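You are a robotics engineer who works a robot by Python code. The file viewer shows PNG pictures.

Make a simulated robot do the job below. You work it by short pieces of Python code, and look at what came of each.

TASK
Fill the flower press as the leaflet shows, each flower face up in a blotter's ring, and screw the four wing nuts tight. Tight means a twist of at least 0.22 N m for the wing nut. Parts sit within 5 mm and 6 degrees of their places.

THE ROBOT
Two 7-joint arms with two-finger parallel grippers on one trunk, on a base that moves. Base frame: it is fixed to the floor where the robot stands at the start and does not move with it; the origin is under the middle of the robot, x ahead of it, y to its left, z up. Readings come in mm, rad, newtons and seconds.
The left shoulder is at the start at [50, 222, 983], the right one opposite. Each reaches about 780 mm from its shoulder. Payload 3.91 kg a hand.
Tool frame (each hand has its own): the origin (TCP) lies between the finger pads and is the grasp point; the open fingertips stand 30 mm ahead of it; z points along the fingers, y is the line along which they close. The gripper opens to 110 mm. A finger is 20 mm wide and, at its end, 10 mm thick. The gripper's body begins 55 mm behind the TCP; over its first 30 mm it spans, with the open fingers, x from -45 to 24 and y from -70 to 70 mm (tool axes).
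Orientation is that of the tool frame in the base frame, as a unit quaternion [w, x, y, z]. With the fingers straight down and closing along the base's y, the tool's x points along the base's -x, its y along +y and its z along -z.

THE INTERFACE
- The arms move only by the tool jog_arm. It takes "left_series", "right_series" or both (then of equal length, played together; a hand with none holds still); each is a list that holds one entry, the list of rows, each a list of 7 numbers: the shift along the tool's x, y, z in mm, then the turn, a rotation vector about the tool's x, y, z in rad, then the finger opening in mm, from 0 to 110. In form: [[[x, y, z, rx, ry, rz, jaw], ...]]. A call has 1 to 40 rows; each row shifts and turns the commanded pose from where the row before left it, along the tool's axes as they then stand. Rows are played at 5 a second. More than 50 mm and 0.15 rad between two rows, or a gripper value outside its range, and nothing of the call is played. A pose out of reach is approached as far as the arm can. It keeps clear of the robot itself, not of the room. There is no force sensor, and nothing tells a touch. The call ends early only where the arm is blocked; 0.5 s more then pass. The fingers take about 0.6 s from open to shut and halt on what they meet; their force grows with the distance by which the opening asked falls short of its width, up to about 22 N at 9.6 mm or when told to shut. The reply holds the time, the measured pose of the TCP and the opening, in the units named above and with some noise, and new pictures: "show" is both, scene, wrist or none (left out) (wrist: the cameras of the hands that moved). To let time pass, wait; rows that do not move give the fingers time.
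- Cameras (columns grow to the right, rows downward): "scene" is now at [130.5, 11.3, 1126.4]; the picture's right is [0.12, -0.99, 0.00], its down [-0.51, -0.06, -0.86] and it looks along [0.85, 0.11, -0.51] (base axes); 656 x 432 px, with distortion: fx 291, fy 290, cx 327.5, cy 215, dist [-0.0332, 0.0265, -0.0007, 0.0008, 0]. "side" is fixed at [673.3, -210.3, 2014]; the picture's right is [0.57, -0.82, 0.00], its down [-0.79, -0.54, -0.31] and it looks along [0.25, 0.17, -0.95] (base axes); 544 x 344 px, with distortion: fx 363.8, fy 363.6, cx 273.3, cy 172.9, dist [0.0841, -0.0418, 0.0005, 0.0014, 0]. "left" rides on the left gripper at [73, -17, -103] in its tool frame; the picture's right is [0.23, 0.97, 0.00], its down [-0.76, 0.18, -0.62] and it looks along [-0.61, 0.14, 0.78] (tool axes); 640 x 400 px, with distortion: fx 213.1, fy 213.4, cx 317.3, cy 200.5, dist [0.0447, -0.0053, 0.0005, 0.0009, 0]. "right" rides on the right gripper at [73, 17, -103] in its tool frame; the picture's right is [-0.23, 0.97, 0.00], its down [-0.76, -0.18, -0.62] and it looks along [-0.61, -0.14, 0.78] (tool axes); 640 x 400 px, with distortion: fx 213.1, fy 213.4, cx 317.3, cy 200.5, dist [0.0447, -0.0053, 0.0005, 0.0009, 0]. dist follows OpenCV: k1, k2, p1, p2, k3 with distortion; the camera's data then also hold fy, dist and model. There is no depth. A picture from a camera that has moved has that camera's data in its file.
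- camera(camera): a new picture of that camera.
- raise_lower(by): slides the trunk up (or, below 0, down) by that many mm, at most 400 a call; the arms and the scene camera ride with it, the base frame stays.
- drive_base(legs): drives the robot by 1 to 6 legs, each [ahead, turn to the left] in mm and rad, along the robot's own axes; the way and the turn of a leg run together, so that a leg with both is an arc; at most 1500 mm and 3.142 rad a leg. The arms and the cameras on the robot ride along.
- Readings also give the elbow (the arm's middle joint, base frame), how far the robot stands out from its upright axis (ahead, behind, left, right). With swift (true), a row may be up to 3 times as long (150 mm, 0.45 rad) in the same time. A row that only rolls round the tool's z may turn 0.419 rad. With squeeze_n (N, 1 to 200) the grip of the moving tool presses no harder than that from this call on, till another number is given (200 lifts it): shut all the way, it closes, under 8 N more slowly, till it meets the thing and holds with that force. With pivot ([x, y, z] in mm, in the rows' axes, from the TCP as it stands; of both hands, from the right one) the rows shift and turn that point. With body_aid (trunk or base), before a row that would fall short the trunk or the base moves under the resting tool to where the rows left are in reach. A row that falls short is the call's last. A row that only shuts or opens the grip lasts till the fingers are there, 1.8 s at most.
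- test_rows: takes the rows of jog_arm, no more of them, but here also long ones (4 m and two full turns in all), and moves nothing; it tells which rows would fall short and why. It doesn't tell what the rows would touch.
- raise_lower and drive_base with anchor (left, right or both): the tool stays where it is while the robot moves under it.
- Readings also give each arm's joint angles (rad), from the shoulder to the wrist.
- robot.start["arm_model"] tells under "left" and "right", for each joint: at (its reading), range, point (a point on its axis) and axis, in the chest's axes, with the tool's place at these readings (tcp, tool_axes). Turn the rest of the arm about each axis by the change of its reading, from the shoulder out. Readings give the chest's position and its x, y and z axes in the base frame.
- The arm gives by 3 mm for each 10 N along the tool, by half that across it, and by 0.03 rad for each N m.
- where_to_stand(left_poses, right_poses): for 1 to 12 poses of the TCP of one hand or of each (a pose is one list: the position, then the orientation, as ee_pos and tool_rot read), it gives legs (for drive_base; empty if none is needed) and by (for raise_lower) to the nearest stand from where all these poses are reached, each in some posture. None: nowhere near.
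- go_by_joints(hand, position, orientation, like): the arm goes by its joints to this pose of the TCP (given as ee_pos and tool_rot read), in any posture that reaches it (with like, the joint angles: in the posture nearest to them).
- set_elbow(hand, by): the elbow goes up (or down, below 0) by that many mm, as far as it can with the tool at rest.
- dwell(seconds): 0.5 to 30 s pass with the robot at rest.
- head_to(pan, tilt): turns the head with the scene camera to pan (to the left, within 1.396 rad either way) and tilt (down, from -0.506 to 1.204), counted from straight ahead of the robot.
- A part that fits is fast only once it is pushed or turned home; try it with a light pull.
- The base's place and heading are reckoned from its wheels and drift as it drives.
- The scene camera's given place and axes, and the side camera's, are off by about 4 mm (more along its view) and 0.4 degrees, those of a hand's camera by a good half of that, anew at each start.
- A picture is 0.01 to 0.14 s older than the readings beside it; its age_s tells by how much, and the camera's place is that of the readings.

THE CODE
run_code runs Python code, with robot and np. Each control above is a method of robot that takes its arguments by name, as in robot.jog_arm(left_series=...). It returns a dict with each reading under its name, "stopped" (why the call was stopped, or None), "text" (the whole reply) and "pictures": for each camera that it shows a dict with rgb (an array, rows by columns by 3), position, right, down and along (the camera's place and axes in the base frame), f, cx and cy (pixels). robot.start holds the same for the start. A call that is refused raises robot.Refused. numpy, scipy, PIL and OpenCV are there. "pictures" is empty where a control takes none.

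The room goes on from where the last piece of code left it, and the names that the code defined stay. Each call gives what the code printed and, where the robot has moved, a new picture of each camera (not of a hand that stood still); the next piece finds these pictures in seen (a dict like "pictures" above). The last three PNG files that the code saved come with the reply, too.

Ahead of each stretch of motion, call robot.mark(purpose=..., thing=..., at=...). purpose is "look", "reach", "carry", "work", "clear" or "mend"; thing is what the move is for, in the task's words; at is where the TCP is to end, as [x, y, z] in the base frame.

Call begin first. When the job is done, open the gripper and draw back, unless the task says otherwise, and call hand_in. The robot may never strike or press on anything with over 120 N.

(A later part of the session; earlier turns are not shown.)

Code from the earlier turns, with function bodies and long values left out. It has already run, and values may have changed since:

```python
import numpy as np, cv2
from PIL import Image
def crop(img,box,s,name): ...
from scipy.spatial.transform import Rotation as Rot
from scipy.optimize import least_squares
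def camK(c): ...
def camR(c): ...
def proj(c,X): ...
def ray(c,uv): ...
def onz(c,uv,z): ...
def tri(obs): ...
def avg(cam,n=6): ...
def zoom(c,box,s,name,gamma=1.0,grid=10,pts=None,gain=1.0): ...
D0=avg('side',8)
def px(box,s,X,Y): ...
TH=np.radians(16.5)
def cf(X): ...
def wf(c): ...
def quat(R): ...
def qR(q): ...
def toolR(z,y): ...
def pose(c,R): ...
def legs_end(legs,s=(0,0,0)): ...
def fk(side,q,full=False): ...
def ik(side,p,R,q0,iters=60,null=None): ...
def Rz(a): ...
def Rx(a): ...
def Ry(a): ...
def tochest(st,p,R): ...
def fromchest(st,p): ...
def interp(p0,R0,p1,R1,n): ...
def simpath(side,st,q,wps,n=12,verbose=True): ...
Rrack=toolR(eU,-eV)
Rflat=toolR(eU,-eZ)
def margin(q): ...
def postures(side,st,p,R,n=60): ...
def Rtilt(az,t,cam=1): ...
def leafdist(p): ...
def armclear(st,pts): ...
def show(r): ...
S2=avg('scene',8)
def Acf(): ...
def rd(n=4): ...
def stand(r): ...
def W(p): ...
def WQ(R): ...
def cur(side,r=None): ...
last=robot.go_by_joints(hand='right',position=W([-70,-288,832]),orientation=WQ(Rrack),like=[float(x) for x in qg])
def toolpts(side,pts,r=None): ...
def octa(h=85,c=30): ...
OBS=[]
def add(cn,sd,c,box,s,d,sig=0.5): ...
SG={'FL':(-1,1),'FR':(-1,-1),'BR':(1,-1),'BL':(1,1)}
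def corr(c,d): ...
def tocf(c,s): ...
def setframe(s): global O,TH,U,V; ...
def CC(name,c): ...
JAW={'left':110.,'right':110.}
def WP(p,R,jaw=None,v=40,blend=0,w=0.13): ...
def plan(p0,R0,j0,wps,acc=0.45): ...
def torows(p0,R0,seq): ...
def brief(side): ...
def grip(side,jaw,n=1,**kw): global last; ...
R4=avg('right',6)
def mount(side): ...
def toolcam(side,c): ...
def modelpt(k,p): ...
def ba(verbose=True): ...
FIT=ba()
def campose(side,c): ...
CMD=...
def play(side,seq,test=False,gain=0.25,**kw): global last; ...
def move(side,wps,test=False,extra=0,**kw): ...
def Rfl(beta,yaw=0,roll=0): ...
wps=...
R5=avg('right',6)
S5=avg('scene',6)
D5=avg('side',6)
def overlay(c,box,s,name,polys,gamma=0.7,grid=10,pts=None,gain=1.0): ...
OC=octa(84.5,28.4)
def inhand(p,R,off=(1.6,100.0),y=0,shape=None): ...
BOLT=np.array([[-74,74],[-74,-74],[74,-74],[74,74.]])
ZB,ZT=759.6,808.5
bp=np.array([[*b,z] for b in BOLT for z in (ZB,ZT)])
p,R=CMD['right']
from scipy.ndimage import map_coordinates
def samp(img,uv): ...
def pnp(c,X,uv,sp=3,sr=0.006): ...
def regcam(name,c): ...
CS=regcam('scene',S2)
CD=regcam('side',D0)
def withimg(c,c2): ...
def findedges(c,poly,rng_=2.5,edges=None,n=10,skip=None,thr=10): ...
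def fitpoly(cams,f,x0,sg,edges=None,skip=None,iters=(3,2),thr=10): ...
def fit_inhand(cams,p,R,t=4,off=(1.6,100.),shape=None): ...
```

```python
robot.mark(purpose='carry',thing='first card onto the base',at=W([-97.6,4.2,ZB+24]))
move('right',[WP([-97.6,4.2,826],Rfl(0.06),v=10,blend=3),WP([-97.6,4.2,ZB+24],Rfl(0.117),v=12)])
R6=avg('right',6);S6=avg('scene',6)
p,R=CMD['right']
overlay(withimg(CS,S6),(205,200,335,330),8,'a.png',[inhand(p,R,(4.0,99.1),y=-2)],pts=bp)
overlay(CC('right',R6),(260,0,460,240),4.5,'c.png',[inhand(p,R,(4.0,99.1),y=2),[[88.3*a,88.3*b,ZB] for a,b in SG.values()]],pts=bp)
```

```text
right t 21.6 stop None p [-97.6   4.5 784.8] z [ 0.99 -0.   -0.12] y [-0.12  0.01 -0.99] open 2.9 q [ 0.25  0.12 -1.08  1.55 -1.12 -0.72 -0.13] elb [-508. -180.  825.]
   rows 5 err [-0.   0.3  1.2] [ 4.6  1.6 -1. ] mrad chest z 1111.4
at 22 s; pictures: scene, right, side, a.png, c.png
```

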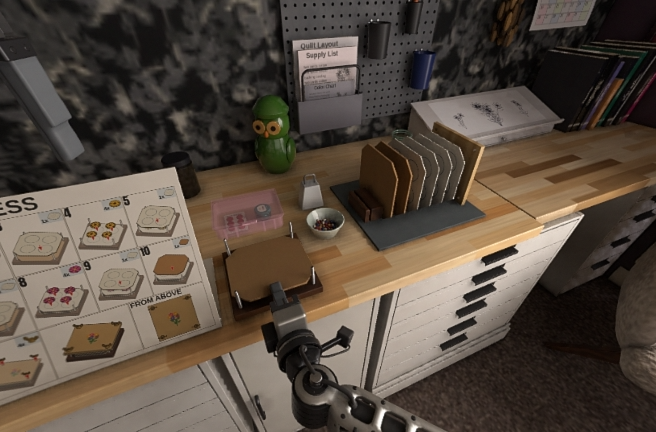

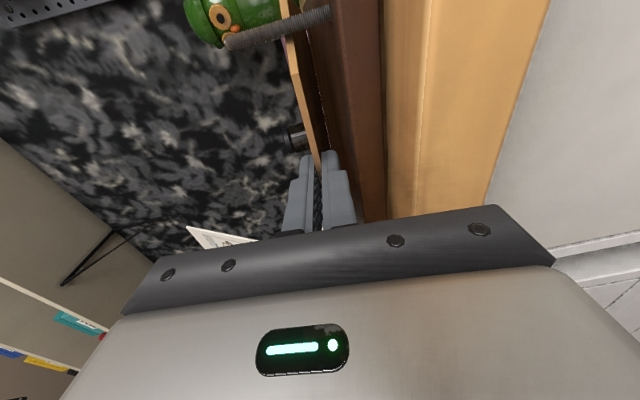

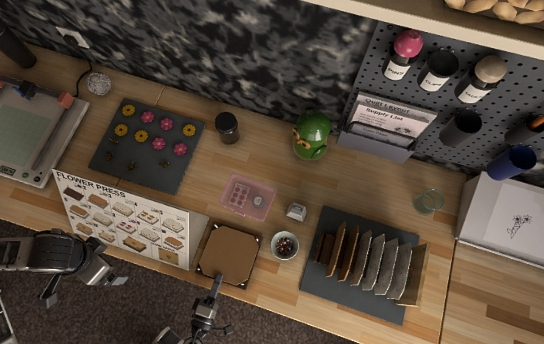

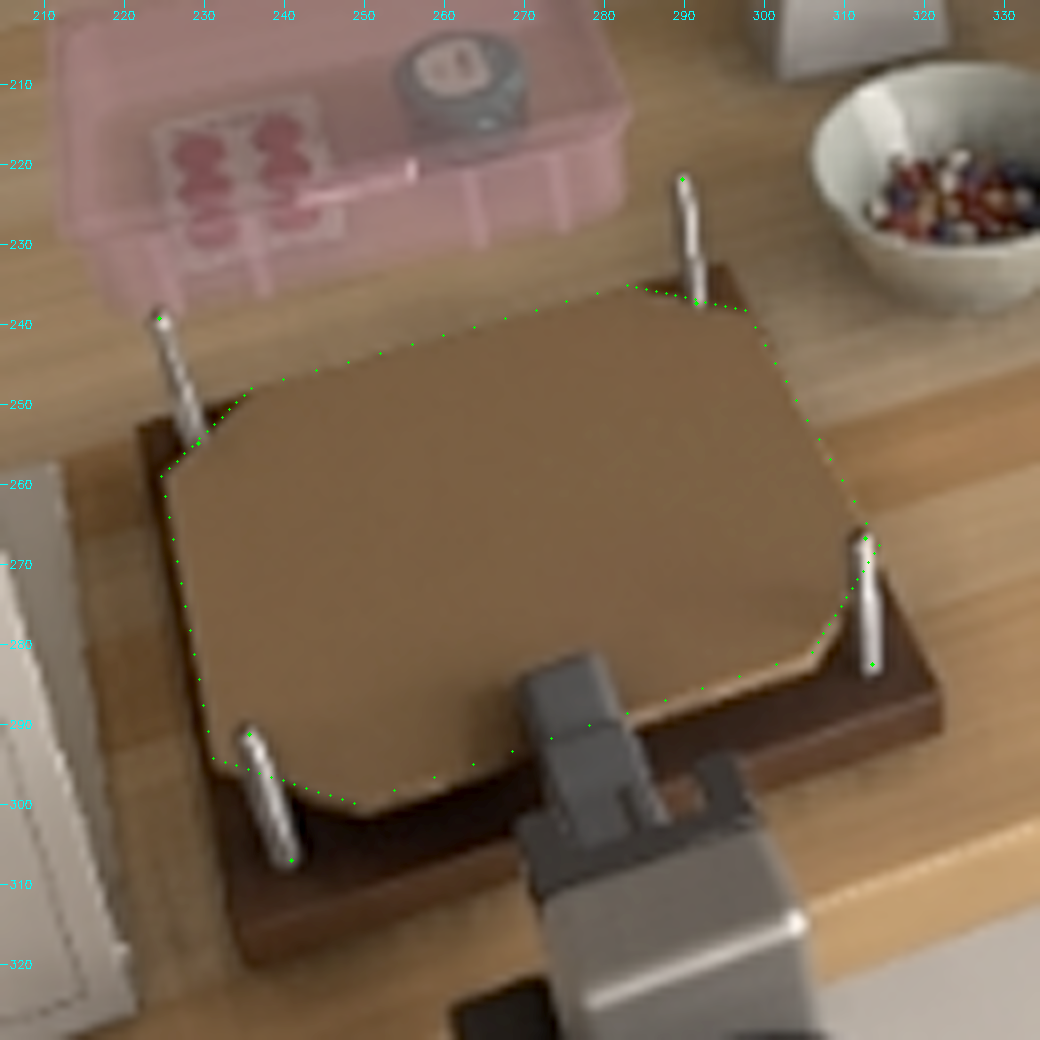

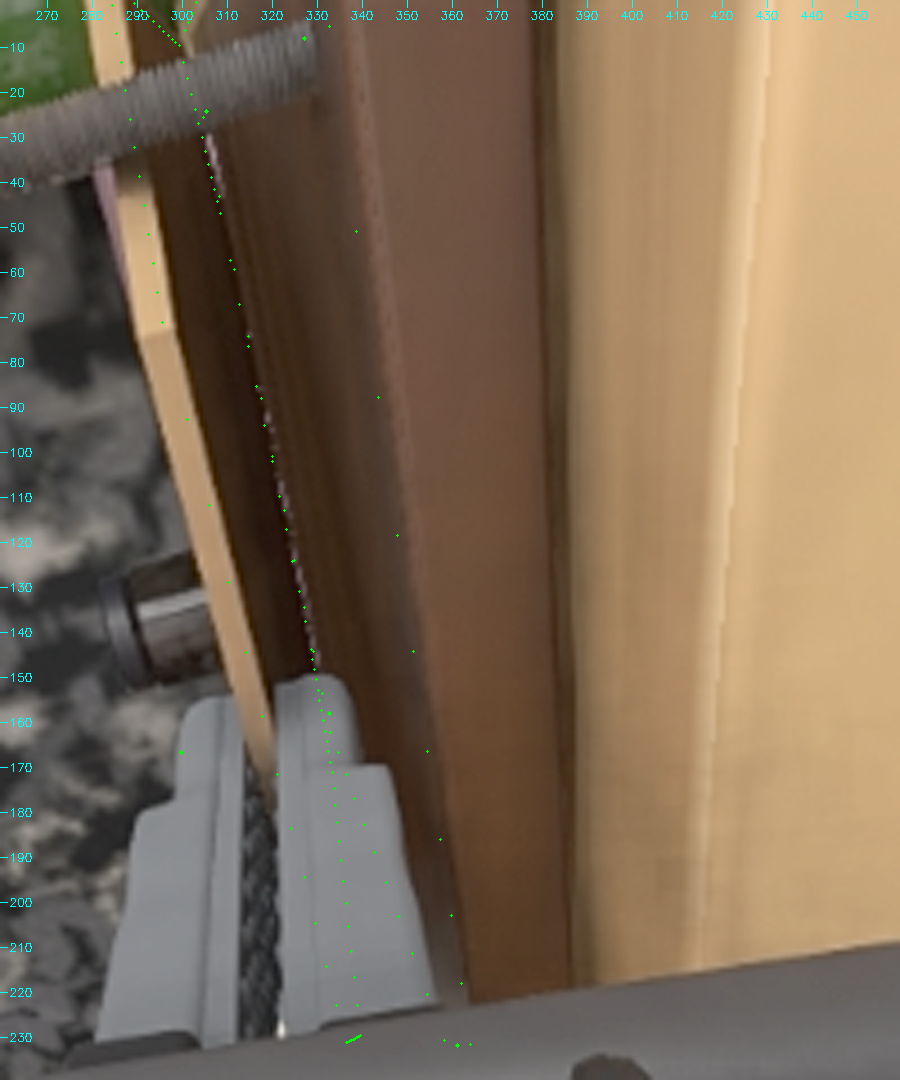

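```python
def release_seq(p,R,stack,w=16,zc=15.5,beta1=0.5,yaw=0,gap=2.6):
    seq=[(p,R,w)]*3
    b0=np.arcsin(-R[2,2]); C=p+R@[0,w/2,zc]; Rr=Rz(yaw)@Ry(-b0)@Rz(-yaw)@R
    for k,f in enumerate([0.25,0.55,0.85,1.0]):
        b=b0+(beta1-b0)*f; Rb=Rz(yaw)@Ry(b)@Rz(-yaw)@Rr
        zC=max(C[2],stack+gap+10*np.cos(b)+(30-zc)*np.sin(b))
        seq.append((np.array([C[0]-[0,0,0.5,3][k],C[1],zC])-Rb@[0,w/2,zc],Rb,w))
    p1=seq[-1][0]
    for d in (6,14,24): seq.append((p1+[-d,0,0.1*d],Rb,w))
    return seq
robot.mark(purpose='clear',thing='first card',at=W([-125,4,800]))
seq=release_seq(*CMD['right'],ZB)
for s in seq: print(s[0].round(1),end=' ')
play('right',seq)
robot.mark(purpose='reach',thing='first blotter',at=W([17,-404.2,831.6]))
move('right',[WP([-135,-20,830],Rfl(0.3),blend=25),WP([-110,-250,835],Rx(0.35)@Rrack,20,blend=40),WP([-45,-404.2,831.6],Rrack,20,blend=25),WP([17,-404.2,831.6],Rrack,20,v=15)])
R7=avg('right',6);S7=avg('scene',6);D7=avg('side',6)
def flat(x,z,shape=None):
    sh=OC if shape is None else shape
    return np.c_[sh*(1+x[3]/84.5),np.zeros(len(sh))]@Rz(x[2]).T+[x[0],x[1],z+x[4]]
def fit_flat(cams,z,shape=None,sz=0.5,**kw):
    for nm,cs in list(zip('scene side left'.split(),[[c] for c in cams]))+[('all',cams)]:
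        x,m=fitpoly(cs,lambda x:flat(x,z,shape),np.zeros(5),[5,5,.05,1.0,sz],**kw); print(nm,'u,v',x[:2],'yaw deg',np.degrees(x[2]).round(2),'size',x[3].round(2),'z',(z+x[4]).round(2),'med px',round(m,2))
    return x
x=fit_flat([withimg(CS,S7),withimg(CD,D7)],ZB+4)
overlay(withimg(CS,S7),(205,200,335,330),8,'a.png',[flat(x,ZB+4)],pts=bp)
zoom(R7,(260,60,400,240),5,'b.png',0.8)
```

```text
[-97.6   4.3 783.9] [-97.6   4.3 783.9] [-97.6   4.3 783.9] [-96.6   4.3 786.1] [-95.2   4.3 788.9] [-94.2   4.3 791.3] [-95.9   4.3 792.4] [-101.9    4.3  793. ] [-109.9    4.3  793.8] [-119.9    4.3  794.8] right t 24.9 stop None p [-119.8    3.6  795.5] z [ 0.88  0.   -0.48] y [-0.48  0.   -0.88] open 16.0 q [ 0.34  0.15 -1.08  1.8  -0.41 -1.07 -0.65] elb [-491. -197.  834.]
   rows 10 err [ 0.1 -0.7  0.7] [2.7 1.7 1.2] mrad chest z 1111.6
right t 30.1 stop None p [  15.8 -403.5  830.6] z [ 1. -0. -0.] y [-0. -1. -0.] open 19.5 q [ 1.    0.55 -1.46  0.7  -2.12 -0.52  0.33] elb [-418. -334.  973.]
   rows 21 err [-1.2  0.7 -1. ] [ 3.   1.  -2.3] mrad chest z 1113.5
scene u,v [0.17 0.13] yaw deg -0.23 size 0.06 z 763.6 med px 0.13
side u,v [ 0.05 -0.45] yaw deg -0.01 size 0.35 z 763.6 med px 0.09
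all u,v [ 0.19 -0.01] yaw deg -0.12 size 0.15 z 763.58 med px 0.11
at 30 s; pictures: scene, right, side, a.png, b.png
```

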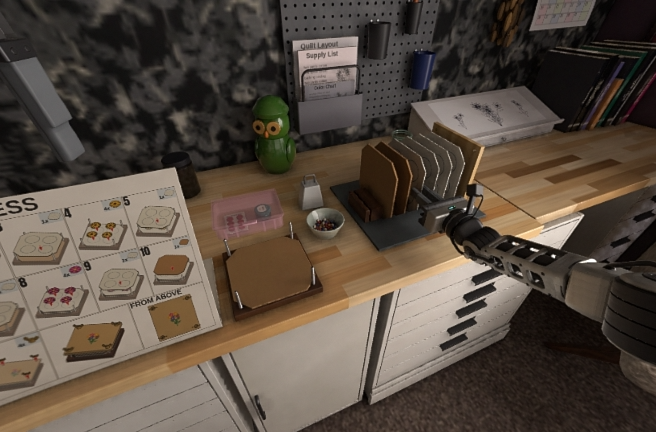

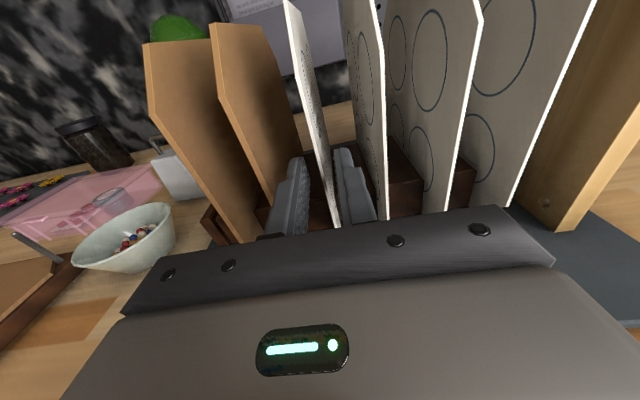

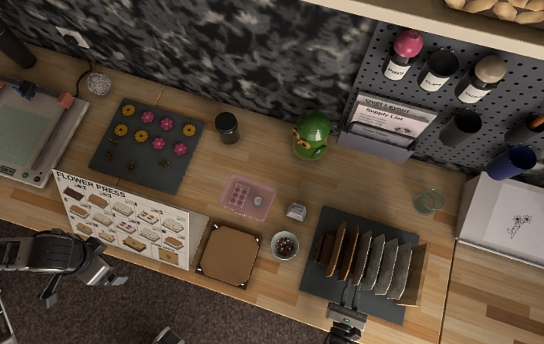

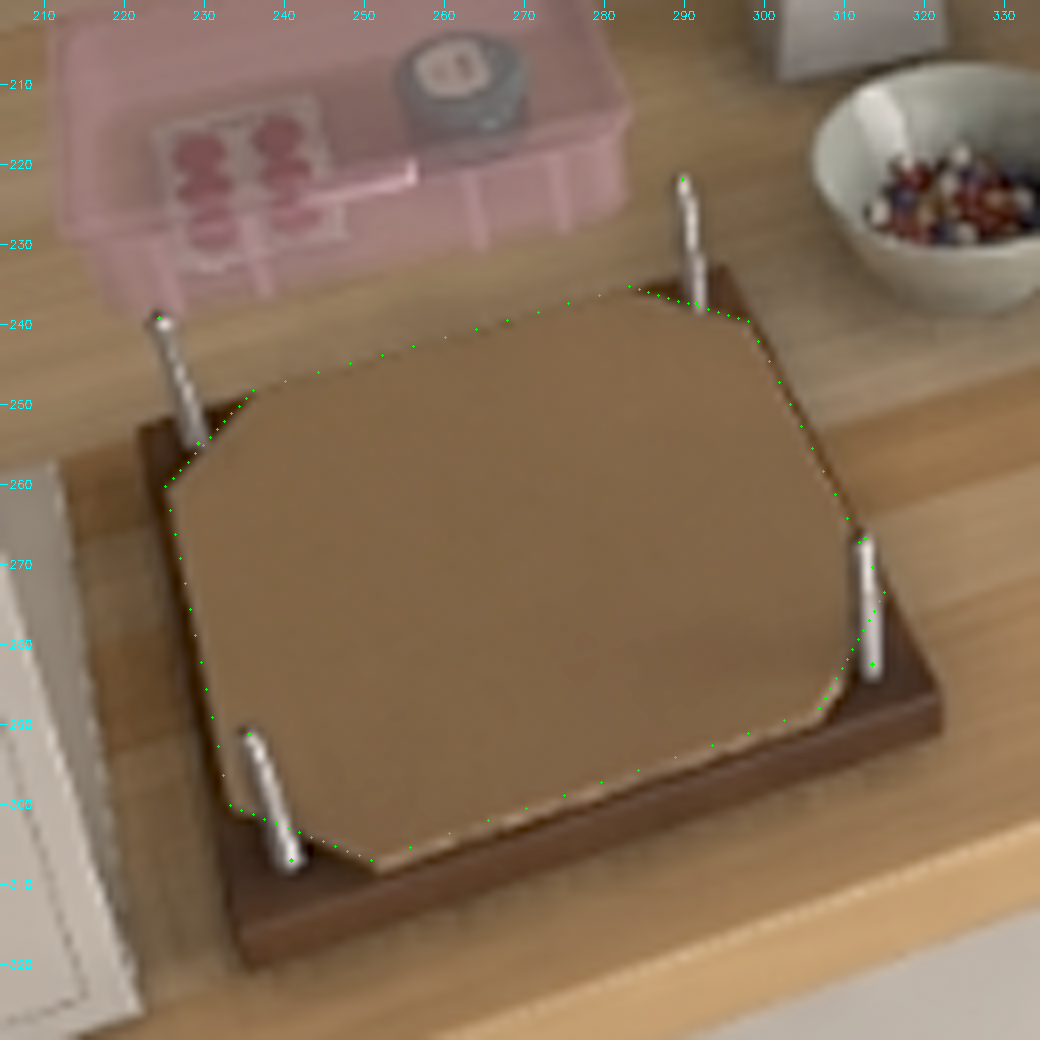

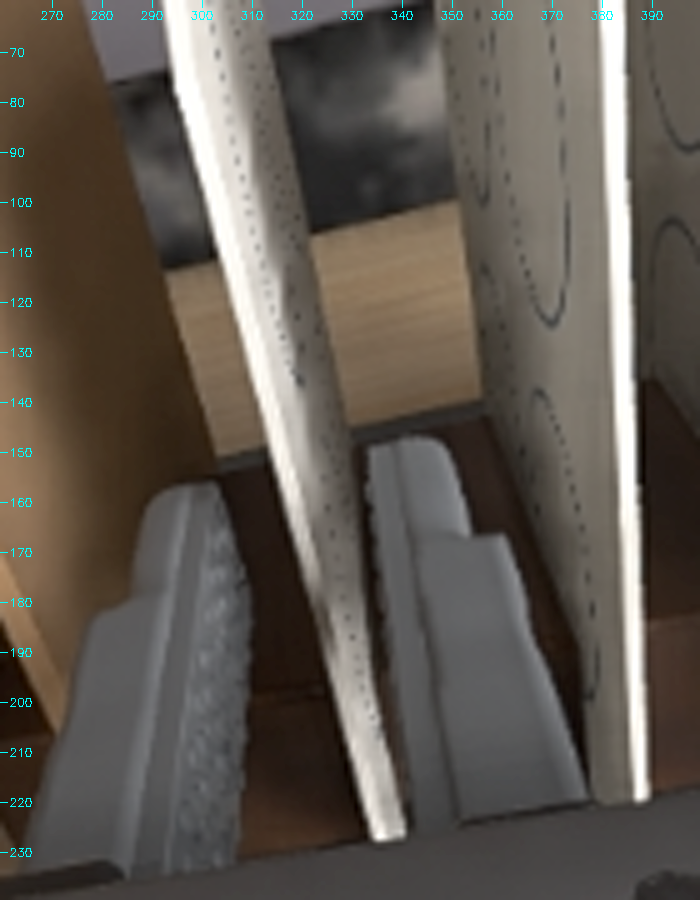

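```python
def carry_wps(vs,hover,back=-168,zs=831.6):
    return [WP([14,vs,zs+25],Rrack,v=20,blend=12),WP([-50,vs,zs+55],Rrack,blend=30),WP([back,vs,zs+55],Rrack,blend=14),WP([back,vs+70,zs+55],Rx(0.25)@Rrack,blend=30),WP([-150,-170,880],Rx(0.95)@Rrack,blend=40),WP([-102,-15,850],Rfl(0.0,roll=-0.08),blend=15),WP(hover,Rfl(0.03),v=20)]
grip('right',0)
robot.mark(purpose='carry',thing='first blotter to the press',at=W([-97.6,2.6,ZB+27]))
wps=carry_wps(-404.4,[-99,2.6,830])
move('right',wps,test=True)
move('right',wps)
S8=avg('scene',6);D8=avg('side',6)
x,poly=fit_inhand([withimg(CS,S8),withimg(CD,D8)],*CMD['right'],t=2.5,off=(2.6,99.1))
overlay(withimg(CS,S8),(205,200,335,330),8,'a.png',[poly],pts=bp)
```

```text
right t 30.7 stop None p [  15.8 -403.9  830.8] z [ 1. -0.  0.] y [-0. -1. -0.] open 1.0 q [ 1.    0.55 -1.46  0.7  -2.12 -0.52  0.33] elb [-418. -334.  973.]
21 every row is in reach
right t 35.5 stop None p [-100.9    2.1  830.1] z [ 1.    0.   -0.03] y [-0.03 -0.01 -1.  ] open 1.0 q [ 0.33  0.18 -1.15  1.67 -1.1  -0.8  -0.13] elb [-500. -200.  837.]
   rows 21 err [-1.9 -0.5  0.1] [-5.9 -0.9  2.8] mrad chest z 1110.9
scene du,dv [-2.04  1.  ] yaw deg 0.22 size 0.12 dz -0.01 med px 0.07 centre [ -2.43   0.94 828.31]
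side du,dv [-0.02  0.58] yaw deg 0.22 size 0.6 dz 0.01 med px 0.03 centre [ -0.41   0.52 828.34]
all du,dv [0.09 0.79] yaw deg 0.18 size 0.62 dz -2.03 med px 0.1 centre [ -0.3    0.73 826.29]
at 36 s; pictures: scene, right, side, a.png
```

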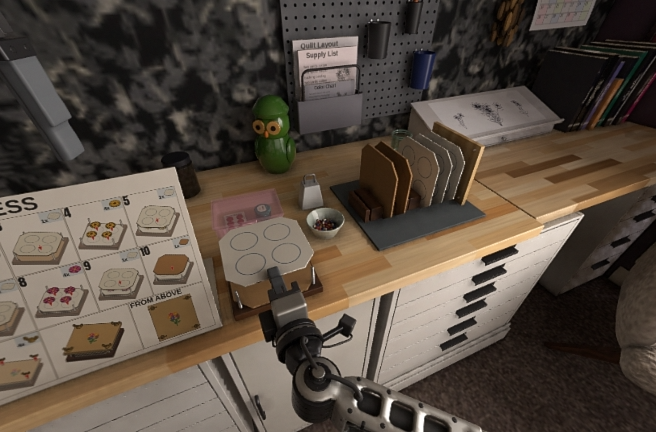

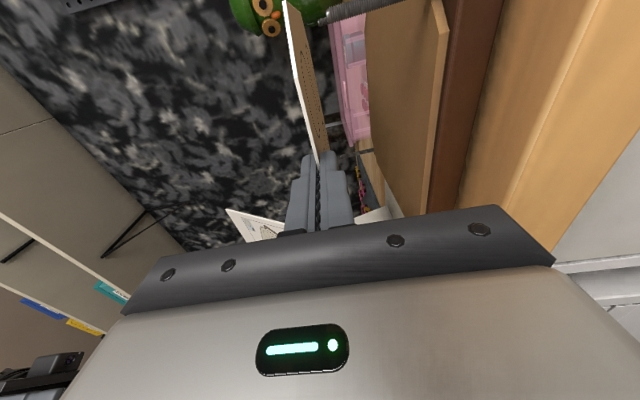

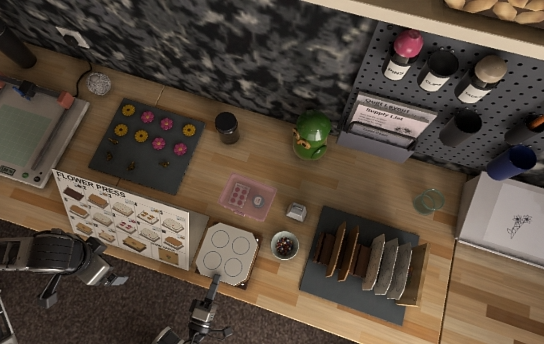

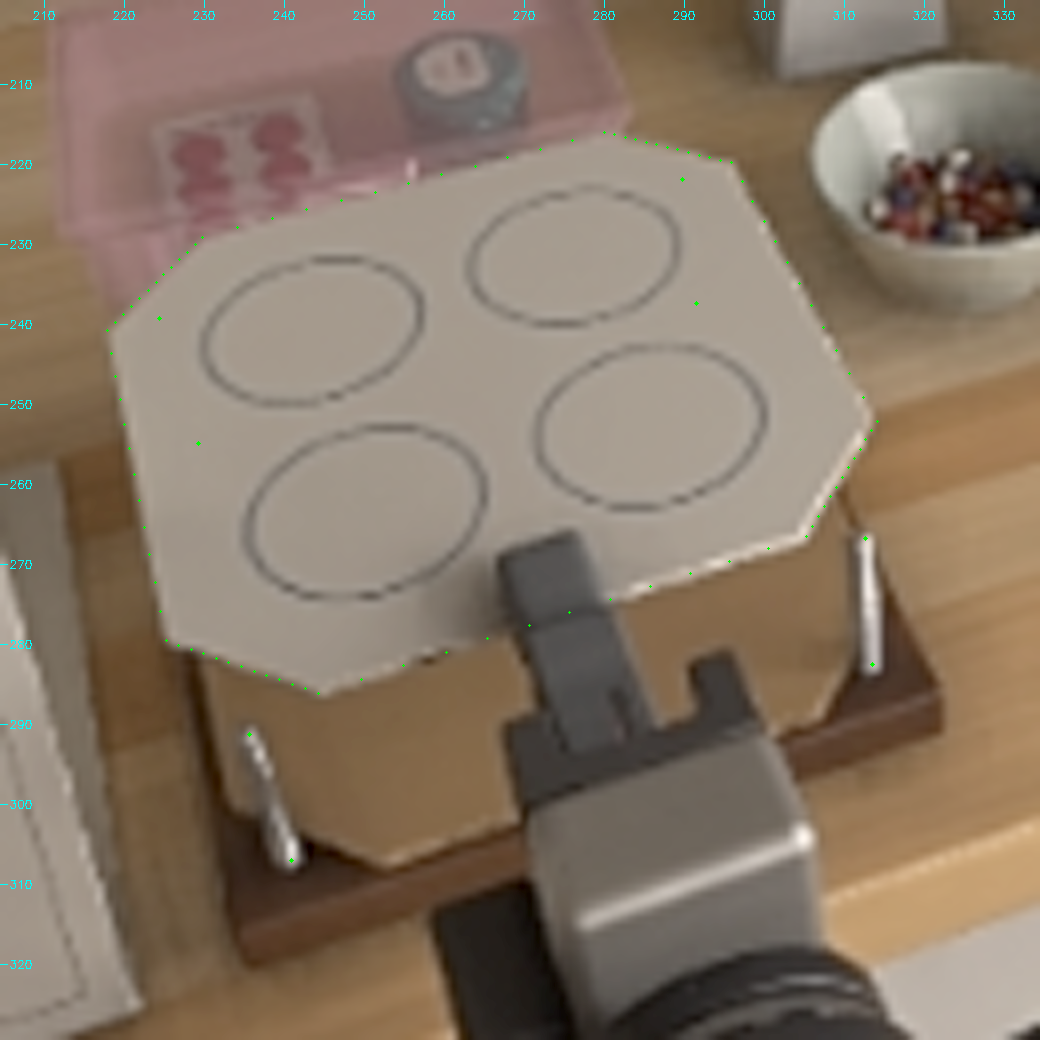

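```python
STACK=ZB+4
robot.mark(purpose='carry',thing='first blotter onto the card',at=W([-97.3,1.8,STACK+23]))
move('right',[WP([-97.6,1.8,823],Rfl(0.06),v=10,blend=3),WP([-97.3,1.8,STACK+23],Rfl(0.117),v=12)],gain=0.15)
st=stand(last)
park=fromchest(st,[450,-280,-255]); print('park',park)
robot.mark(purpose='clear',thing='first blotter',at=W(park))
seq=release_seq(*CMD['right'],STACK,w=15)
seq+=plan(*seq[-1],[WP([-150,-20,830],Rfl(0.35),blend=25),WP(park,Rz(st[2]+0.2)@Rx(0.3)@Rrack,20)])
play('right',seq)
S9=avg('scene',6);D9=avg('side',6)
x=fit_flat([withimg(CS,S9),withimg(CD,D9)],STACK+2.5)
overlay(withimg(CS,S9),(205,200,335,330),8,'a.png',[flat(x,STACK+2.5)],pts=bp)
```

```text
right t 37.1 stop None p [-99.4   2.  787.9] z [ 0.99  0.   -0.11] y [-0.11  0.   -0.99] open 1.0 q [ 0.31  0.16 -1.14  1.58 -1.07 -0.77 -0.1 ] elb [-502. -197.  832.]
   rows 5 err [-2.1  0.2  1.3] [ 3.  -3.2  1.9] mrad chest z 1110.9
park [-222.72 -320.48  855.9 ]
right t 42.4 stop None p [-222.4 -320.4  855.5] z [ 0.99 -0.14 -0.01] y [-0.14 -0.94 -0.3 ] open 19.8 q [ 0.31  1.23 -1.11  2.01 -1.25 -0.8  -0.56] elb [-635. -407. 1001.]
   rows 23 err [ 0.4  0.1 -0.4] [1.5 5.9 2.8] mrad chest z 1110.8
scene u,v [-1.72 -0.37] yaw deg -0.13 size 0.31 z 766.1 med px 0.12
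side u,v [-0.06 -0.67] yaw deg 0.15 size 0.64 z 766.11 med px 0.07
all u,v [-0.09 -0.52] yaw deg -0.01 size 0.71 z 764.31 med px 0.1
at 42 s; pictures: scene, right, side, a.png
```

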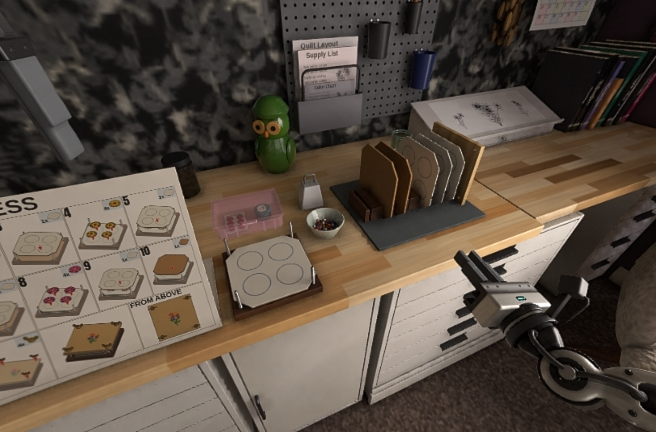

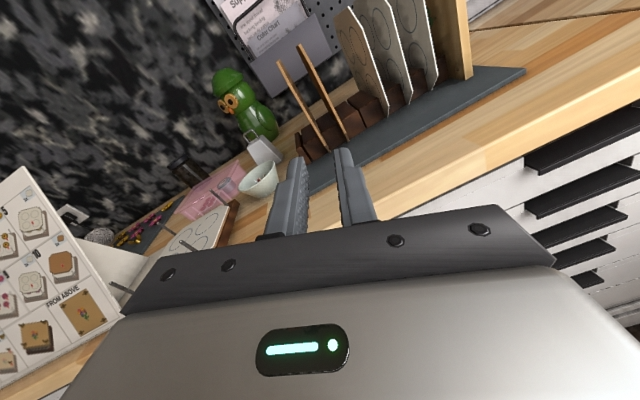

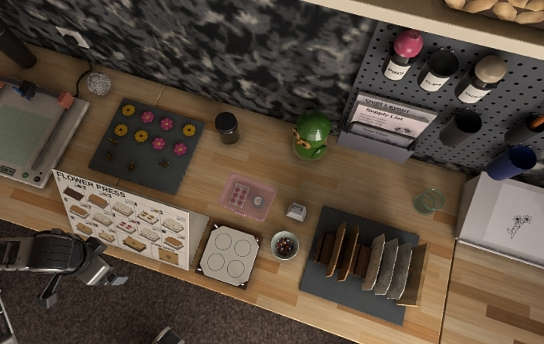

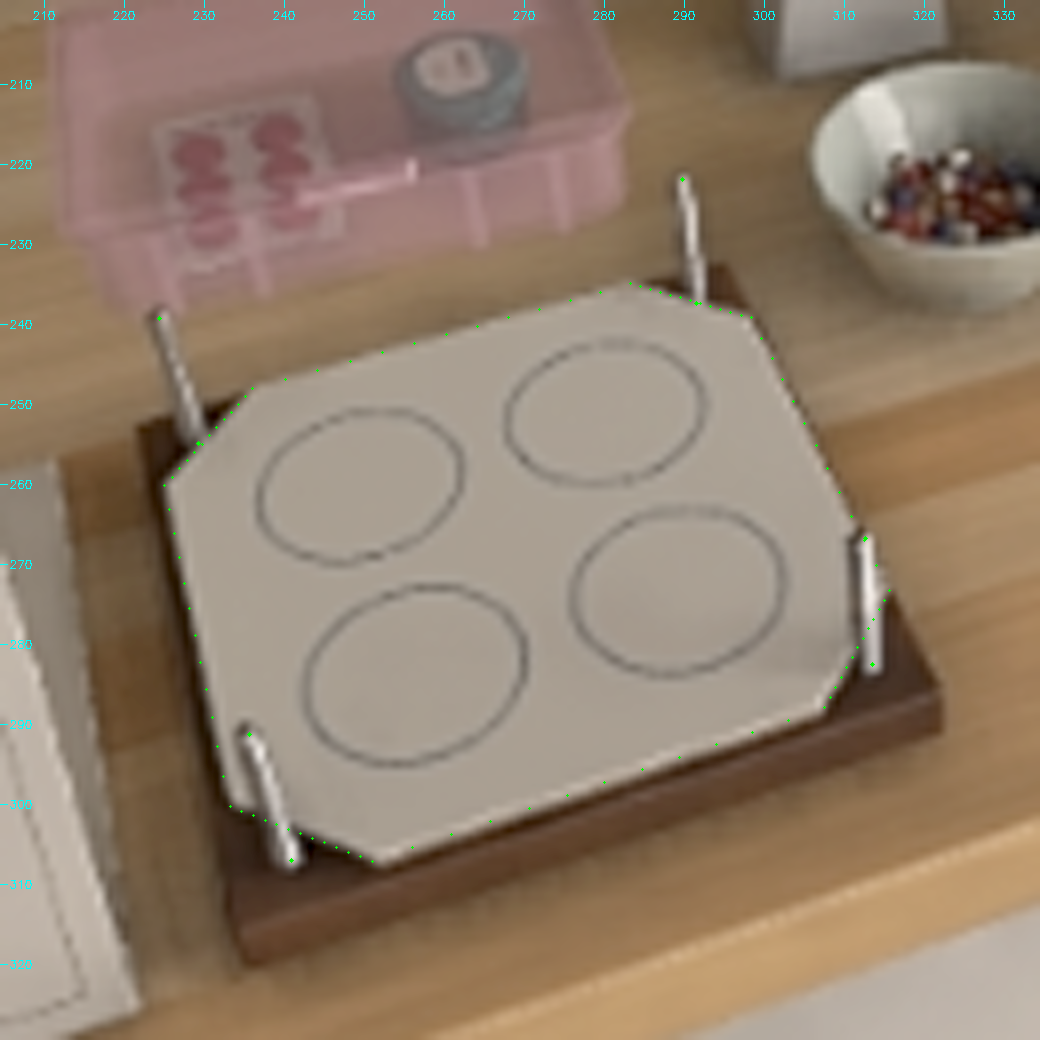

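```python
def topview(c,z,cen=(0,0),half=110,res=0.25):
    g=np.arange(-half,half,res); uu,vv=np.meshgrid(cen[0]-g,cen[1]-g,indexing='ij')
    uv=proj(c,np.c_[uu.ravel(),vv.ravel(),np.full(uu.size,z)]).reshape(*uu.shape,2).astype(np.float32)
    return cv2.remap(c['rgb'],uv[...,0],uv[...,1],cv2.INTER_CUBIC)
def fit_ring(c,cen,z,r0=28):
    a=np.linspace(0,2*np.pi,48,endpoint=False); rr=np.arange(r0-8,r0+8,0.2); pts=[]
    for t in a:
        X=np.c_[cen[0]+rr*np.cos(t),cen[1]+rr*np.sin(t),np.full(len(rr),z)]; pr=samp(c['rgb'],proj(c,X)).mean(1)
        w=np.clip(np.median(pr)-pr-0.4*(np.median(pr)-pr.min()),0,None)
        if w.sum()>0: pts.append((X[:,:2]*w[:,None]).sum(0)/w.sum())
    pts=np.array(pts); s=least_squares(lambda x:np.linalg.norm(pts-x[:2],axis=1)-x[2],[*cen,r0],loss='cauchy',f_scale=0.5); return s.x
for k,g in SG.items(): print(k,fit_ring(withimg(CS,S9),np.array(g)*35.,765.5),fit_ring(withimg(CD,D9),np.array(g)*35.,765.5))
ql=last['left_joint angles']
def simclear(st,q,wps,n=8):
    q=np.array(q,float)
    for name,p,R in wps:
        p0,R0=fk('left',q); p1,R1=tochest(st,p,R); worst=0; cl=1e9
        for pp,RR in interp(p0,R0,p1,R1,n):
            q,e,a,pts=ik('left',pp,RR,q); worst=max(worst,e); cl=min(cl,armclear(st,pts))
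        print(f'{name:6s}',q,f'err {worst:.1f} clear {cl:.0f}','elb',fromchest(st,pts[3]).round())
    return q
for st_ in [(-425,350,np.radians(-60),1113),(-410,350,np.radians(-60),1180)]:
  for q0 in ([1.7,1.2,-2.0,1.6,-1.4,1.4,0.6],[1.7,1.2,-2.0,1.6,1.74,-1.4,-2.5]):
    print(st_)
    simclear(st_,q0,[('ready',[100,400,1080],Rtilt(0,0.42)),('over',[330,530,900],Rtilt(0.2,0.42)),('y1',[381,551,778],Rtilt(0.2,0.42)),('up',[300,480,1000],Rtilt(0.1,0.42)),('cross',[100,200,1070],Rtilt(-0.1,0.42)),('above',[-10,0,950],Rtilt(0.1,0.42)),('ring',[25,33,797],Rtilt(0.1,0.42)),('ring',[25,-35,797],Rtilt(0.1,0.42))])
```

```text
FL [-35.28  34.67  27.41] [-35.05  35.06  27.54]
FR [-35.23 -34.96  27.37] [-35.07 -35.06  27.38]
BR [ 34.73 -34.97  27.45] [ 34.78 -34.58  27.38]
BL [34.57 34.66 27.39] [35.04 35.24 27.44]
(-425, 350, np.float64(-1.0471975511965976), 1113)
ready  [ 1.69  1.98 -1.04  2.32 -1.59  1.98  1.28] err 0.0 clear 96 elb [ -17.  648. 1110.]
over   [ 1.64  1.94 -1.74  1.4  -1.87  1.16  0.79] err 0.0 clear 113 elb [  -6.  637. 1104.]
y1     [ 1.59  1.57 -2.4   0.85 -1.2   0.61  0.51] err 0.0 clear 84 elb [  57.  554. 1099.]
up     [ 1.78  1.93 -1.49  1.59 -1.93  1.54  0.76] err 0.0 clear 87 elb [  -3.  635. 1097.]
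cross  [ 1.83  1.28 -1.4   2.05 -1.74  1.96  1.61] err 0.0 clear 122 elb [  84.  471. 1143.]
above  [ 1.59  0.52 -1.56  1.57 -1.9   1.83  2.15] err 0.0 clear 122 elb [  40.  251. 1118.]
ring   [ 1.34  0.62 -1.71  1.55 -2.12  1.53  2.18] err 0.0 clear 49 elb [  51.  282. 1051.]
ring   [ 1.34  0.39 -1.68  1.2  -2.08  1.49  2.04] err 0.0 clear 50 elb [  13.  228. 1047.]
(-425, 350, np.float64(-1.0471975511965976), 1113)
ready  [ 1.7   1.98 -1.04  2.32  1.55 -1.98 -1.86] err 0.0 clear 96 elb [ -17.  647. 1110.]
over   [ 1.64  1.94 -1.74  1.4   1.27 -1.16 -2.35] err 0.0 clear 113 elb [  -6.  637. 1103.]
y1     [ 1.59  1.57 -2.4   0.85  1.94 -0.61 -2.63] err 0.0 clear 84 elb [  57.  554. 1099.]
up     [ 1.78  1.93 -1.49  1.59  1.21 -1.54 -2.38] err 0.0 clear 87 elb [  -3.  635. 1097.]
cross  [ 1.83  1.28 -1.4   2.05  1.4  -1.96 -1.53] err 0.0 clear 122 elb [  84.  471. 1143.]
above  [ 1.59  0.52 -1.57  1.57  1.24 -1.83 -0.99] err 0.0 clear 122 elb [  40.  251. 1119.]
ring   [ 1.34  0.62 -1.71  1.55  1.02 -1.53 -0.96] err 0.0 clear 49 elb [  51.  282. 1052.]
ring   [ 1.34  0.39 -1.68  1.2   1.06 -1.49 -1.1 ] err 0.0 clear 50 elb [  13.  228. 1047.]
(-410, 350, np.float64(-1.0471975511965976), 1180)
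ready  [ 2.09  2.09 -1.56  2.48 -1.81  1.98  1.29] err 0.0 clear 150 elb [ -17.  650. 1115.]
over   [ 2.13  2.04 -2.14  1.43 -2.1   1.16  0.79] err 0.0 clear 115 elb [  -5.  638. 1107.]
y1     [ 2.95  2.21 -2.51  0.84 -2.42  0.99  0.36] err 7.6 clear 17 elb [  12.  555. 1011.]
up     [ 2.6   2.14 -2.05  1.69 -2.32  1.71  0.62] err 0.0 clear 31 elb [  -1.  606. 1050.]
cross  [ 2.59  1.2  -2.49  2.18 -1.69  1.53  1.78] err 0.0 clear 88 elb [  82.  489. 1273.]
above  [ 1.93  0.32 -2.28  1.57 -1.53  1.28  2.31] err 0.0 clear 206 elb [  13.  221. 1268.]
ring   [ 1.62  0.32 -2.43  1.44 -1.77  1.03  2.41] err 0.0 clear 103 elb [  22.  211. 1179.]
ring   [ 1.52  0.17 -2.34  1.06 -1.63  1.07  2.18] err 0.0 clear 105 elb [ -14.  180. 1150.]
(-410, 350, np.float64(-1.0471975511965976), 1180)
ready  [ 2.09  2.09 -1.56  2.48  1.34 -1.98 -1.85] err 0.0 clear 150 elb [ -17.  650. 1115.]
over   [ 2.13  2.04 -2.15  1.43  1.04 -1.16 -2.35] err 0.0 clear 115 elb [  -5.  638. 1107.]
y1     [ 2.95  2.21 -2.51  0.84  0.72 -0.99 -2.78] err 7.6 clear 17 elb [  12.  555. 1011.]
up     [ 2.6   2.14 -2.05  1.69  0.82 -1.71 -2.52] err 0.0 clear 31 elb [  -1.  606. 1050.]
cross  [ 2.59  1.2  -2.5   2.18  1.45 -1.53 -1.36] err 0.0 clear 88 elb [  82.  489. 1273.]
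above  [ 1.93  0.32 -2.28  1.57  1.61 -1.28 -0.83] err 0.0 clear 206 elb [  13.  221. 1268.]
ring   [ 1.62  0.32 -2.43  1.44  1.37 -1.02 -0.73] err 0.0 clear 103 elb [  22.  210. 1179.]
ring   [ 1.52  0.17 -2.35  1.06  1.51 -1.07 -0.96] err 0.0 clear 105 elb [ -14.  180. 1150.]
at 42 s; pictures: none, as the robot has not moved
```

```python
st=stand(last)
def simseq(side,st,q,seq,sub=2):
    q=np.array(q,float); out=[]
    for p,R,j in seq:
        p0,R0=fk(side,q); p1,R1=tochest(st,p,R)
        for pp,RR in interp(p0,R0,p1,R1,sub): q,e,a,pts=ik(side,pp,RR,q)
        out.append((q,e,pts))
    return out
s1=plan(np.array([16.6,-284.8,830]),Rrack,0,[WP([12,-284.8,895],Rrack,v=25,blend=15),WP([-30,-235,905],Rx(0.15)@Rrack,blend=30),WP([-90,-30,880],Rx(1.45)@Rrack,blend=30),WP([-99,1.5,832],Rfl(0.03),v=25)])
print(simseq('right',st,[0.83,0.53,-1.24,1.11,-1.52,-0.4,-0.56],s1)[-1][0],'actual [ 0.27  0.15 -1.08  1.67 -1.11 -0.75 -0.17]')
s2=plan(np.array([-119.8,4,795]),Rfl(0.5),16,[WP([-135,-20,830],Rfl(0.3),blend=25),WP([-110,-250,835],Rx(0.35)@Rrack,20,blend=40),WP([-45,-404.2,831.6],Rrack,20,blend=25),WP([17,-404.2,831.6],Rrack,20,v=15)])
print(simseq('right',st,[0.34,0.15,-1.08,1.8,-0.41,-1.07,-0.65],s2)[-1][0],'actual [ 1.    0.55 -1.46  0.7  -2.12 -0.52  0.33]')
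s3=plan(np.array([16.6,-404,831.6]),Rrack,0,carry_wps(-404.4,[-99,2.6,830]))
print(simseq('right',st,[1.,0.55,-1.46,0.7,-2.12,-0.52,0.33],s3)[-1][0],'actual [ 0.33  0.18 -1.15  1.67 -1.1  -0.8  -0.13]')
print(simseq('right',st,[0.31,0.16,-1.14,1.58,-1.07,-0.77,-0.1],seq)[-1][0],'actual [ 0.31  1.23 -1.11  2.01 -1.25 -0.8  -0.56]')
stF=(-425,350,np.radians(-60),st[3])
pr,Rr=tochest(stF,[200,420,1075],Rtilt(0,0.42)); print(pr)
pr=fromchest(st,pr);Rr=Rz(st[2])@Rr
CMD['left']=cur('left')
sl=plan(*CMD['left'],110,[WP(pr,Rr,70)])
for q,e,pts in simseq('left',st,last['left_joint angles'],sl)[::3]: print(q,round(e,1),fromchest(st,pts[3]).round())
play('left',sl,test=True)
```

```text
[ 0.27  0.16 -1.07  1.68 -1.1  -0.75 -0.18] actual [ 0.27  0.15 -1.08  1.67 -1.11 -0.75 -0.17]
[ 1.    0.56 -1.46  0.7  -2.12 -0.52  0.33] actual [ 1.    0.55 -1.46  0.7  -2.12 -0.52  0.33]
[ 0.31  0.17 -1.13  1.67 -1.09 -0.79 -0.14] actual [ 0.33  0.18 -1.15  1.67 -1.1  -0.8  -0.13]
[ 0.3   1.23 -1.11  2.02 -1.25 -0.81 -0.56] actual [ 0.31  1.23 -1.11  2.01 -1.25 -0.8  -0.56]
[251.88 576.27 -35.8 ]
[ 2.22  0.99 -1.57  1.81  2.07 -2.01  0.89] 0.0 [-215.  462. 1220.]
[ 2.45  1.1  -1.87  1.87  2.06 -2.01  0.42] 0.0 [-249.  495. 1224.]
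[ 2.77  1.2  -2.24  1.93  1.96 -2.01 -0.11] 0.0 [-286.  524. 1219.]
[ 2.96  1.3  -2.48  1.96  1.78 -2.01 -0.61] 18.3 [-305.  543. 1199.]
[ 2.96  1.42 -2.51  1.91  1.54 -2.01 -1.15] 51.2 [-307.  554. 1164.]
[ 2.96  1.78 -2.29  1.89  1.13 -2.01 -1.9 ] 65.2 [-327.  563. 1062.]
[ 1.94  1.91 -1.33  1.97  1.29 -1.94 -2.2 ] 0.0 [-405.  583. 1087.]
19 left hand would fall short: row 9, 10, 11, 12, 13, 14, 15, 16, 17, 18, 19 (row 9: joint 1, 6 at its end (1 is at the shoulder); short by 15.0 mm and 0.087 rad; another posture of the arm reaches the last pose; with body_aid the robot looks for a place from which the rows are in reach)
at 42 s; pictures: scene, side
```

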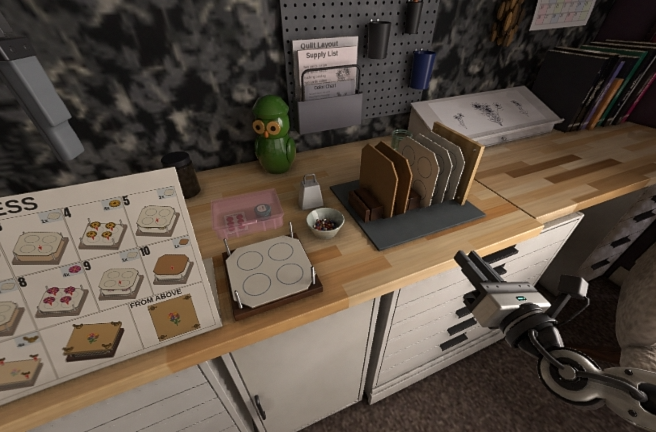

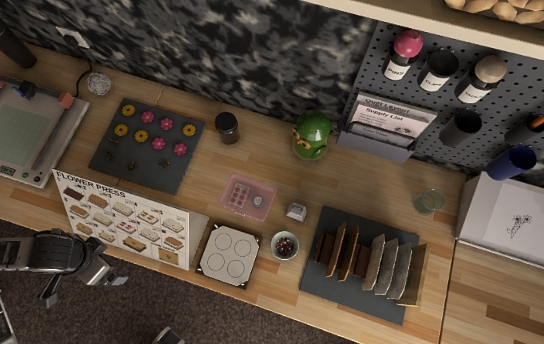

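```python
p1,R1=tochest(st,pr,Rr)
qg,e,a,pts=ik('left',p1,R1,[1.9,1.6,-1.8,1.9,1.4,-1.7,-2.2]); print(qg,e,a,fromchest(st,pts[3]))
q0=np.array(last['left_joint angles'])
for s in np.linspace(0,1,6):
    tcp,Rt,pts,ax=fk('left',q0+(qg-q0)*s,True); print(round(s,1),fromchest(st,tcp).round(),(Rz(st[2])@Rt[:,2]).round(2),fromchest(st,pts[3]).round())
```

```text
[ 1.81  1.92 -1.24  1.97  1.32 -1.9  -2.19] 0.032205910105494 3.0169432744263748e-05 [-412.13  584.54 1097.46]
0.0 [-124.  219. 1159.] [ 0. -0. -1.] [-212.  460. 1217.]
0.2 [ -96.  272. 1140.] [ 0.08 -0.06 -0.99] [-233.  500. 1182.]
0.4 [ -78.  334. 1119.] [ 0.17 -0.06 -0.98] [-266.  533. 1151.]
0.6 [ -75.  404. 1099.] [ 0.25 -0.01 -0.97] [-308.  559. 1125.]
0.8 [ -89.  478. 1083.] [ 0.3   0.11 -0.95] [-358.  576. 1107.]
1.0 [-121.  552. 1075.] [ 0.31  0.26 -0.91] [-412.  585. 1097.]
at 42 s; pictures: none, as the robot has not moved
```

```python
robot.mark(purpose='reach',thing='yellow flowers',at=W([295,464,780]))
last=robot.go_by_joints(hand='left',position=W(pr),orientation=WQ(Rr),like=[float(x) for x in qg])
CMD['left']=(pr,Rr); brief('left'); print(last['stands out'])
L6=avg('left',6)
zoom(L6,(0,0,640,400),2,'a.png',0.7,grid=50)
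```

```text
left t 46.5 stop None p [-121.1  552.6 1074.4] z [ 0.32  0.26 -0.91] y [ 0.65 -0.76  0.  ] open 109.7 q [ 1.73  1.95 -1.18  1.97  1.35 -1.86 -2.18] elb [-417.  586. 1103.]
[486.0, 293.0, 628.0, 564.0]
at 46 s; pictures: scene, left, side, a.png
```

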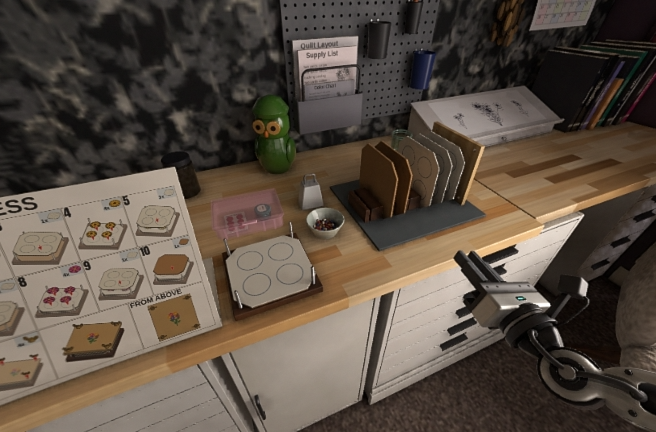

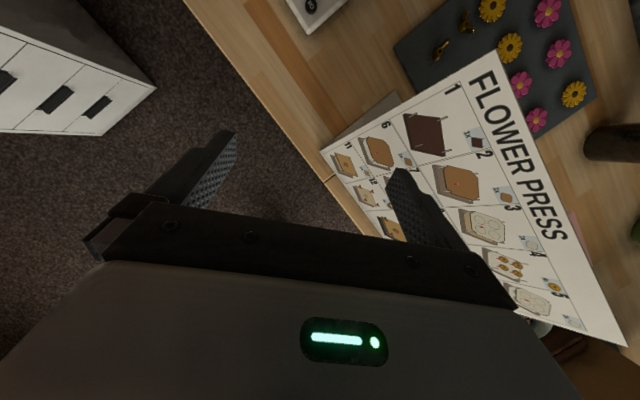

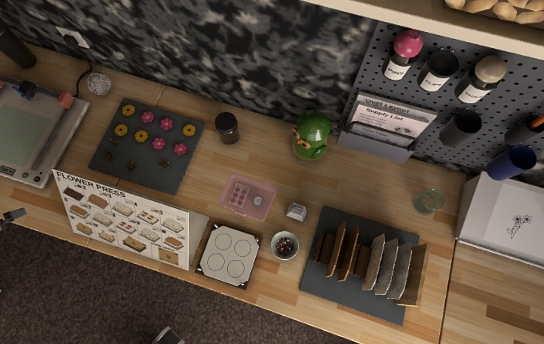

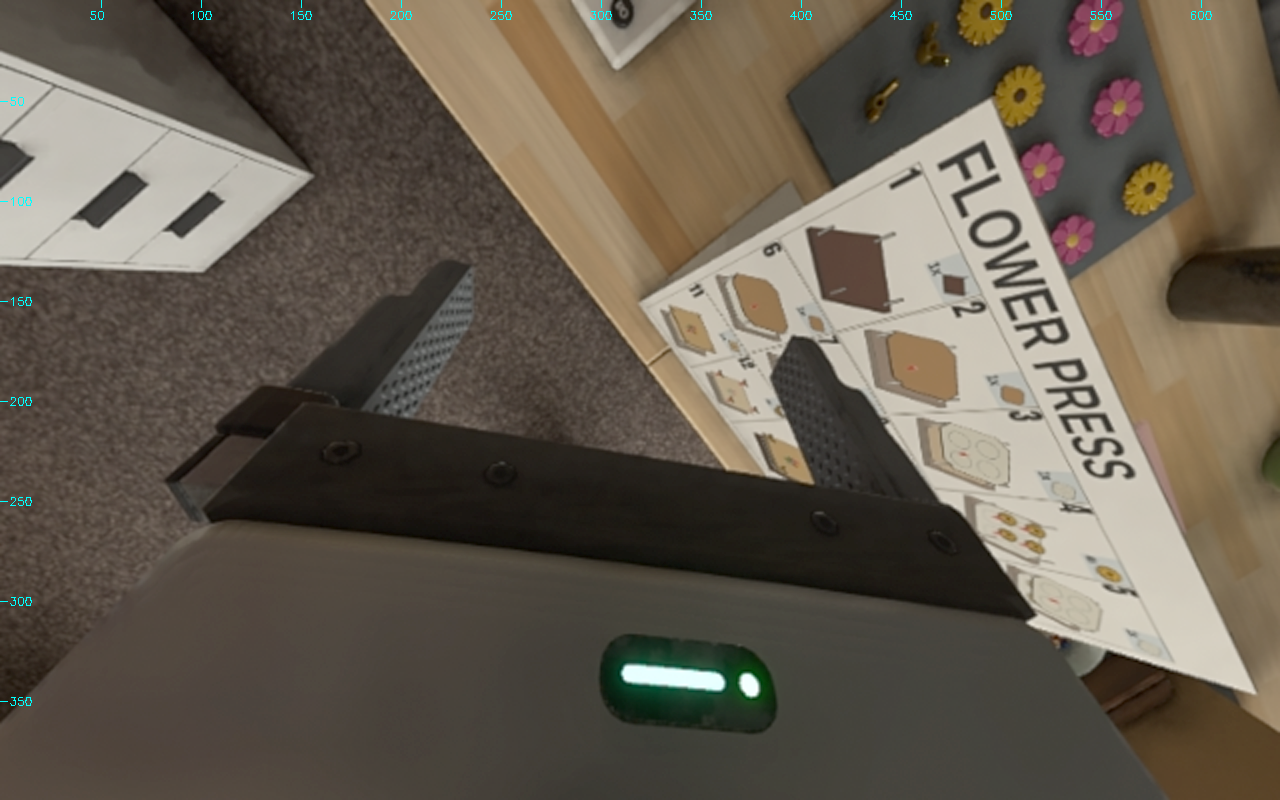

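```python
c=CC('left',L6); st=stand(last)
print('drawer unit floor corners',onz(c,[(156,87),(101,135)],0))
for z in (0,150,300): print(z,[tochest(st,p,np.eye(3))[0][:2].round().tolist() for p in onz(c,[(0,360),(100,260),(200,208),(280,222),(360,235)],z)])
print('side bottom edge at z 200',[tochest(st,p,np.eye(3))[0][:2].round().tolist() for p in onz(CD,[(0,343),(50,343),(100,343),(150,343),(200,343)],200)])
print('cutter corner',onz(c,[(308,34)],760),'leaf base',onz(c,[(395,91)],745))
# probe: stands offered for far targets along the counter
res_=[]
for tg,R_ in [([300,553,780],Rtilt(0,0.0)),([320,450,780],Rtilt(0,0.0)),([335,400,780],Rtilt(0,0.0)),([345,350,780],Rtilt(0,0.0)),([330,300,780],Rtilt(0,0.0)),([280,400,780],Rtilt(0,0.0)),([250,300,780],Rtilt(0,0.0)),([390,553,780],Rtilt(0,0.3)),([390,553,780],Rtilt(0,0.45))]:
    r=robot.where_to_stand(left_poses=[W(tg)+WQ(R_)])
    if r['legs'] is None: print(tg,None);continue
    x,y,h=legs_end(r['legs'],last['robot x, y, heading']); print(tg,cf([x,y,0])[:2].round(),np.degrees(h-TH).round(),r['by'],r['legs'])
zoom(L6,(410,0,600,140),6.5,'a.png',0.6)
```

```text
drawer unit floor corners [[-480.36 1163.17    0.  ]
 [-836.41 1161.66    0.  ]]
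0 [[-1762.0, -39.0], [-981.0, 331.0], [-373.0, 431.0], [7.0, 204.0], [440.0, -44.0]]
150 [[-1510.0, 42.0], [-827.0, 365.0], [-295.0, 452.0], [37.0, 254.0], [416.0, 37.0]]
300 [[-1259.0, 122.0], [-673.0, 399.0], [-218.0, 474.0], [67.0, 304.0], [392.0, 118.0]]
side bottom edge at z 200 [[-350.0, 741.0], [-220.0, 567.0], [-89.0, 392.0], [44.0, 216.0], [178.0, 38.0]]
cutter corner [ 12.04 704.43 760.  ] leaf base [ 98.54 534.78 745.  ]
[300, 553, 780] [-449.  377.] -50.0 -100.0 [[0.0, -1.571], [-300.0, 0.0], [0.0, 1.047]]
[320, 450, 780] [-449.  377.] -80.0 -100.0 [[0.0, -1.571], [-300.0, 0.0], [0.0, 0.524]]
[335, 400, 780] None
[345, 350, 780] None
[330, 300, 780] [-449.  377.] -80.0 -100.0 [[0.0, -1.571], [-300.0, 0.0], [0.0, 0.524]]
[280, 400, 780] [-449.  377.] -80.0 -100.0 [[0.0, -1.571], [-300.0, 0.0], [0.0, 0.524]]
[250, 300, 780] [-454.  140.] -50.0 -100.0 [[0.0, 0.785], [106.1, 0.0], [0.0, -1.309]]
[390, 553, 780] [-444.  614.] -80.0 -100.0 [[0.0, -1.429], [-530.3, 0.0], [0.0, 0.382]]
[390, 553, 780] [-444.  614.] -80.0 -100.0 [[0.0, -1.429], [-530.3, 0.0], [0.0, 0.382]]
at 46 s; pictures: scene, side, a.png
```

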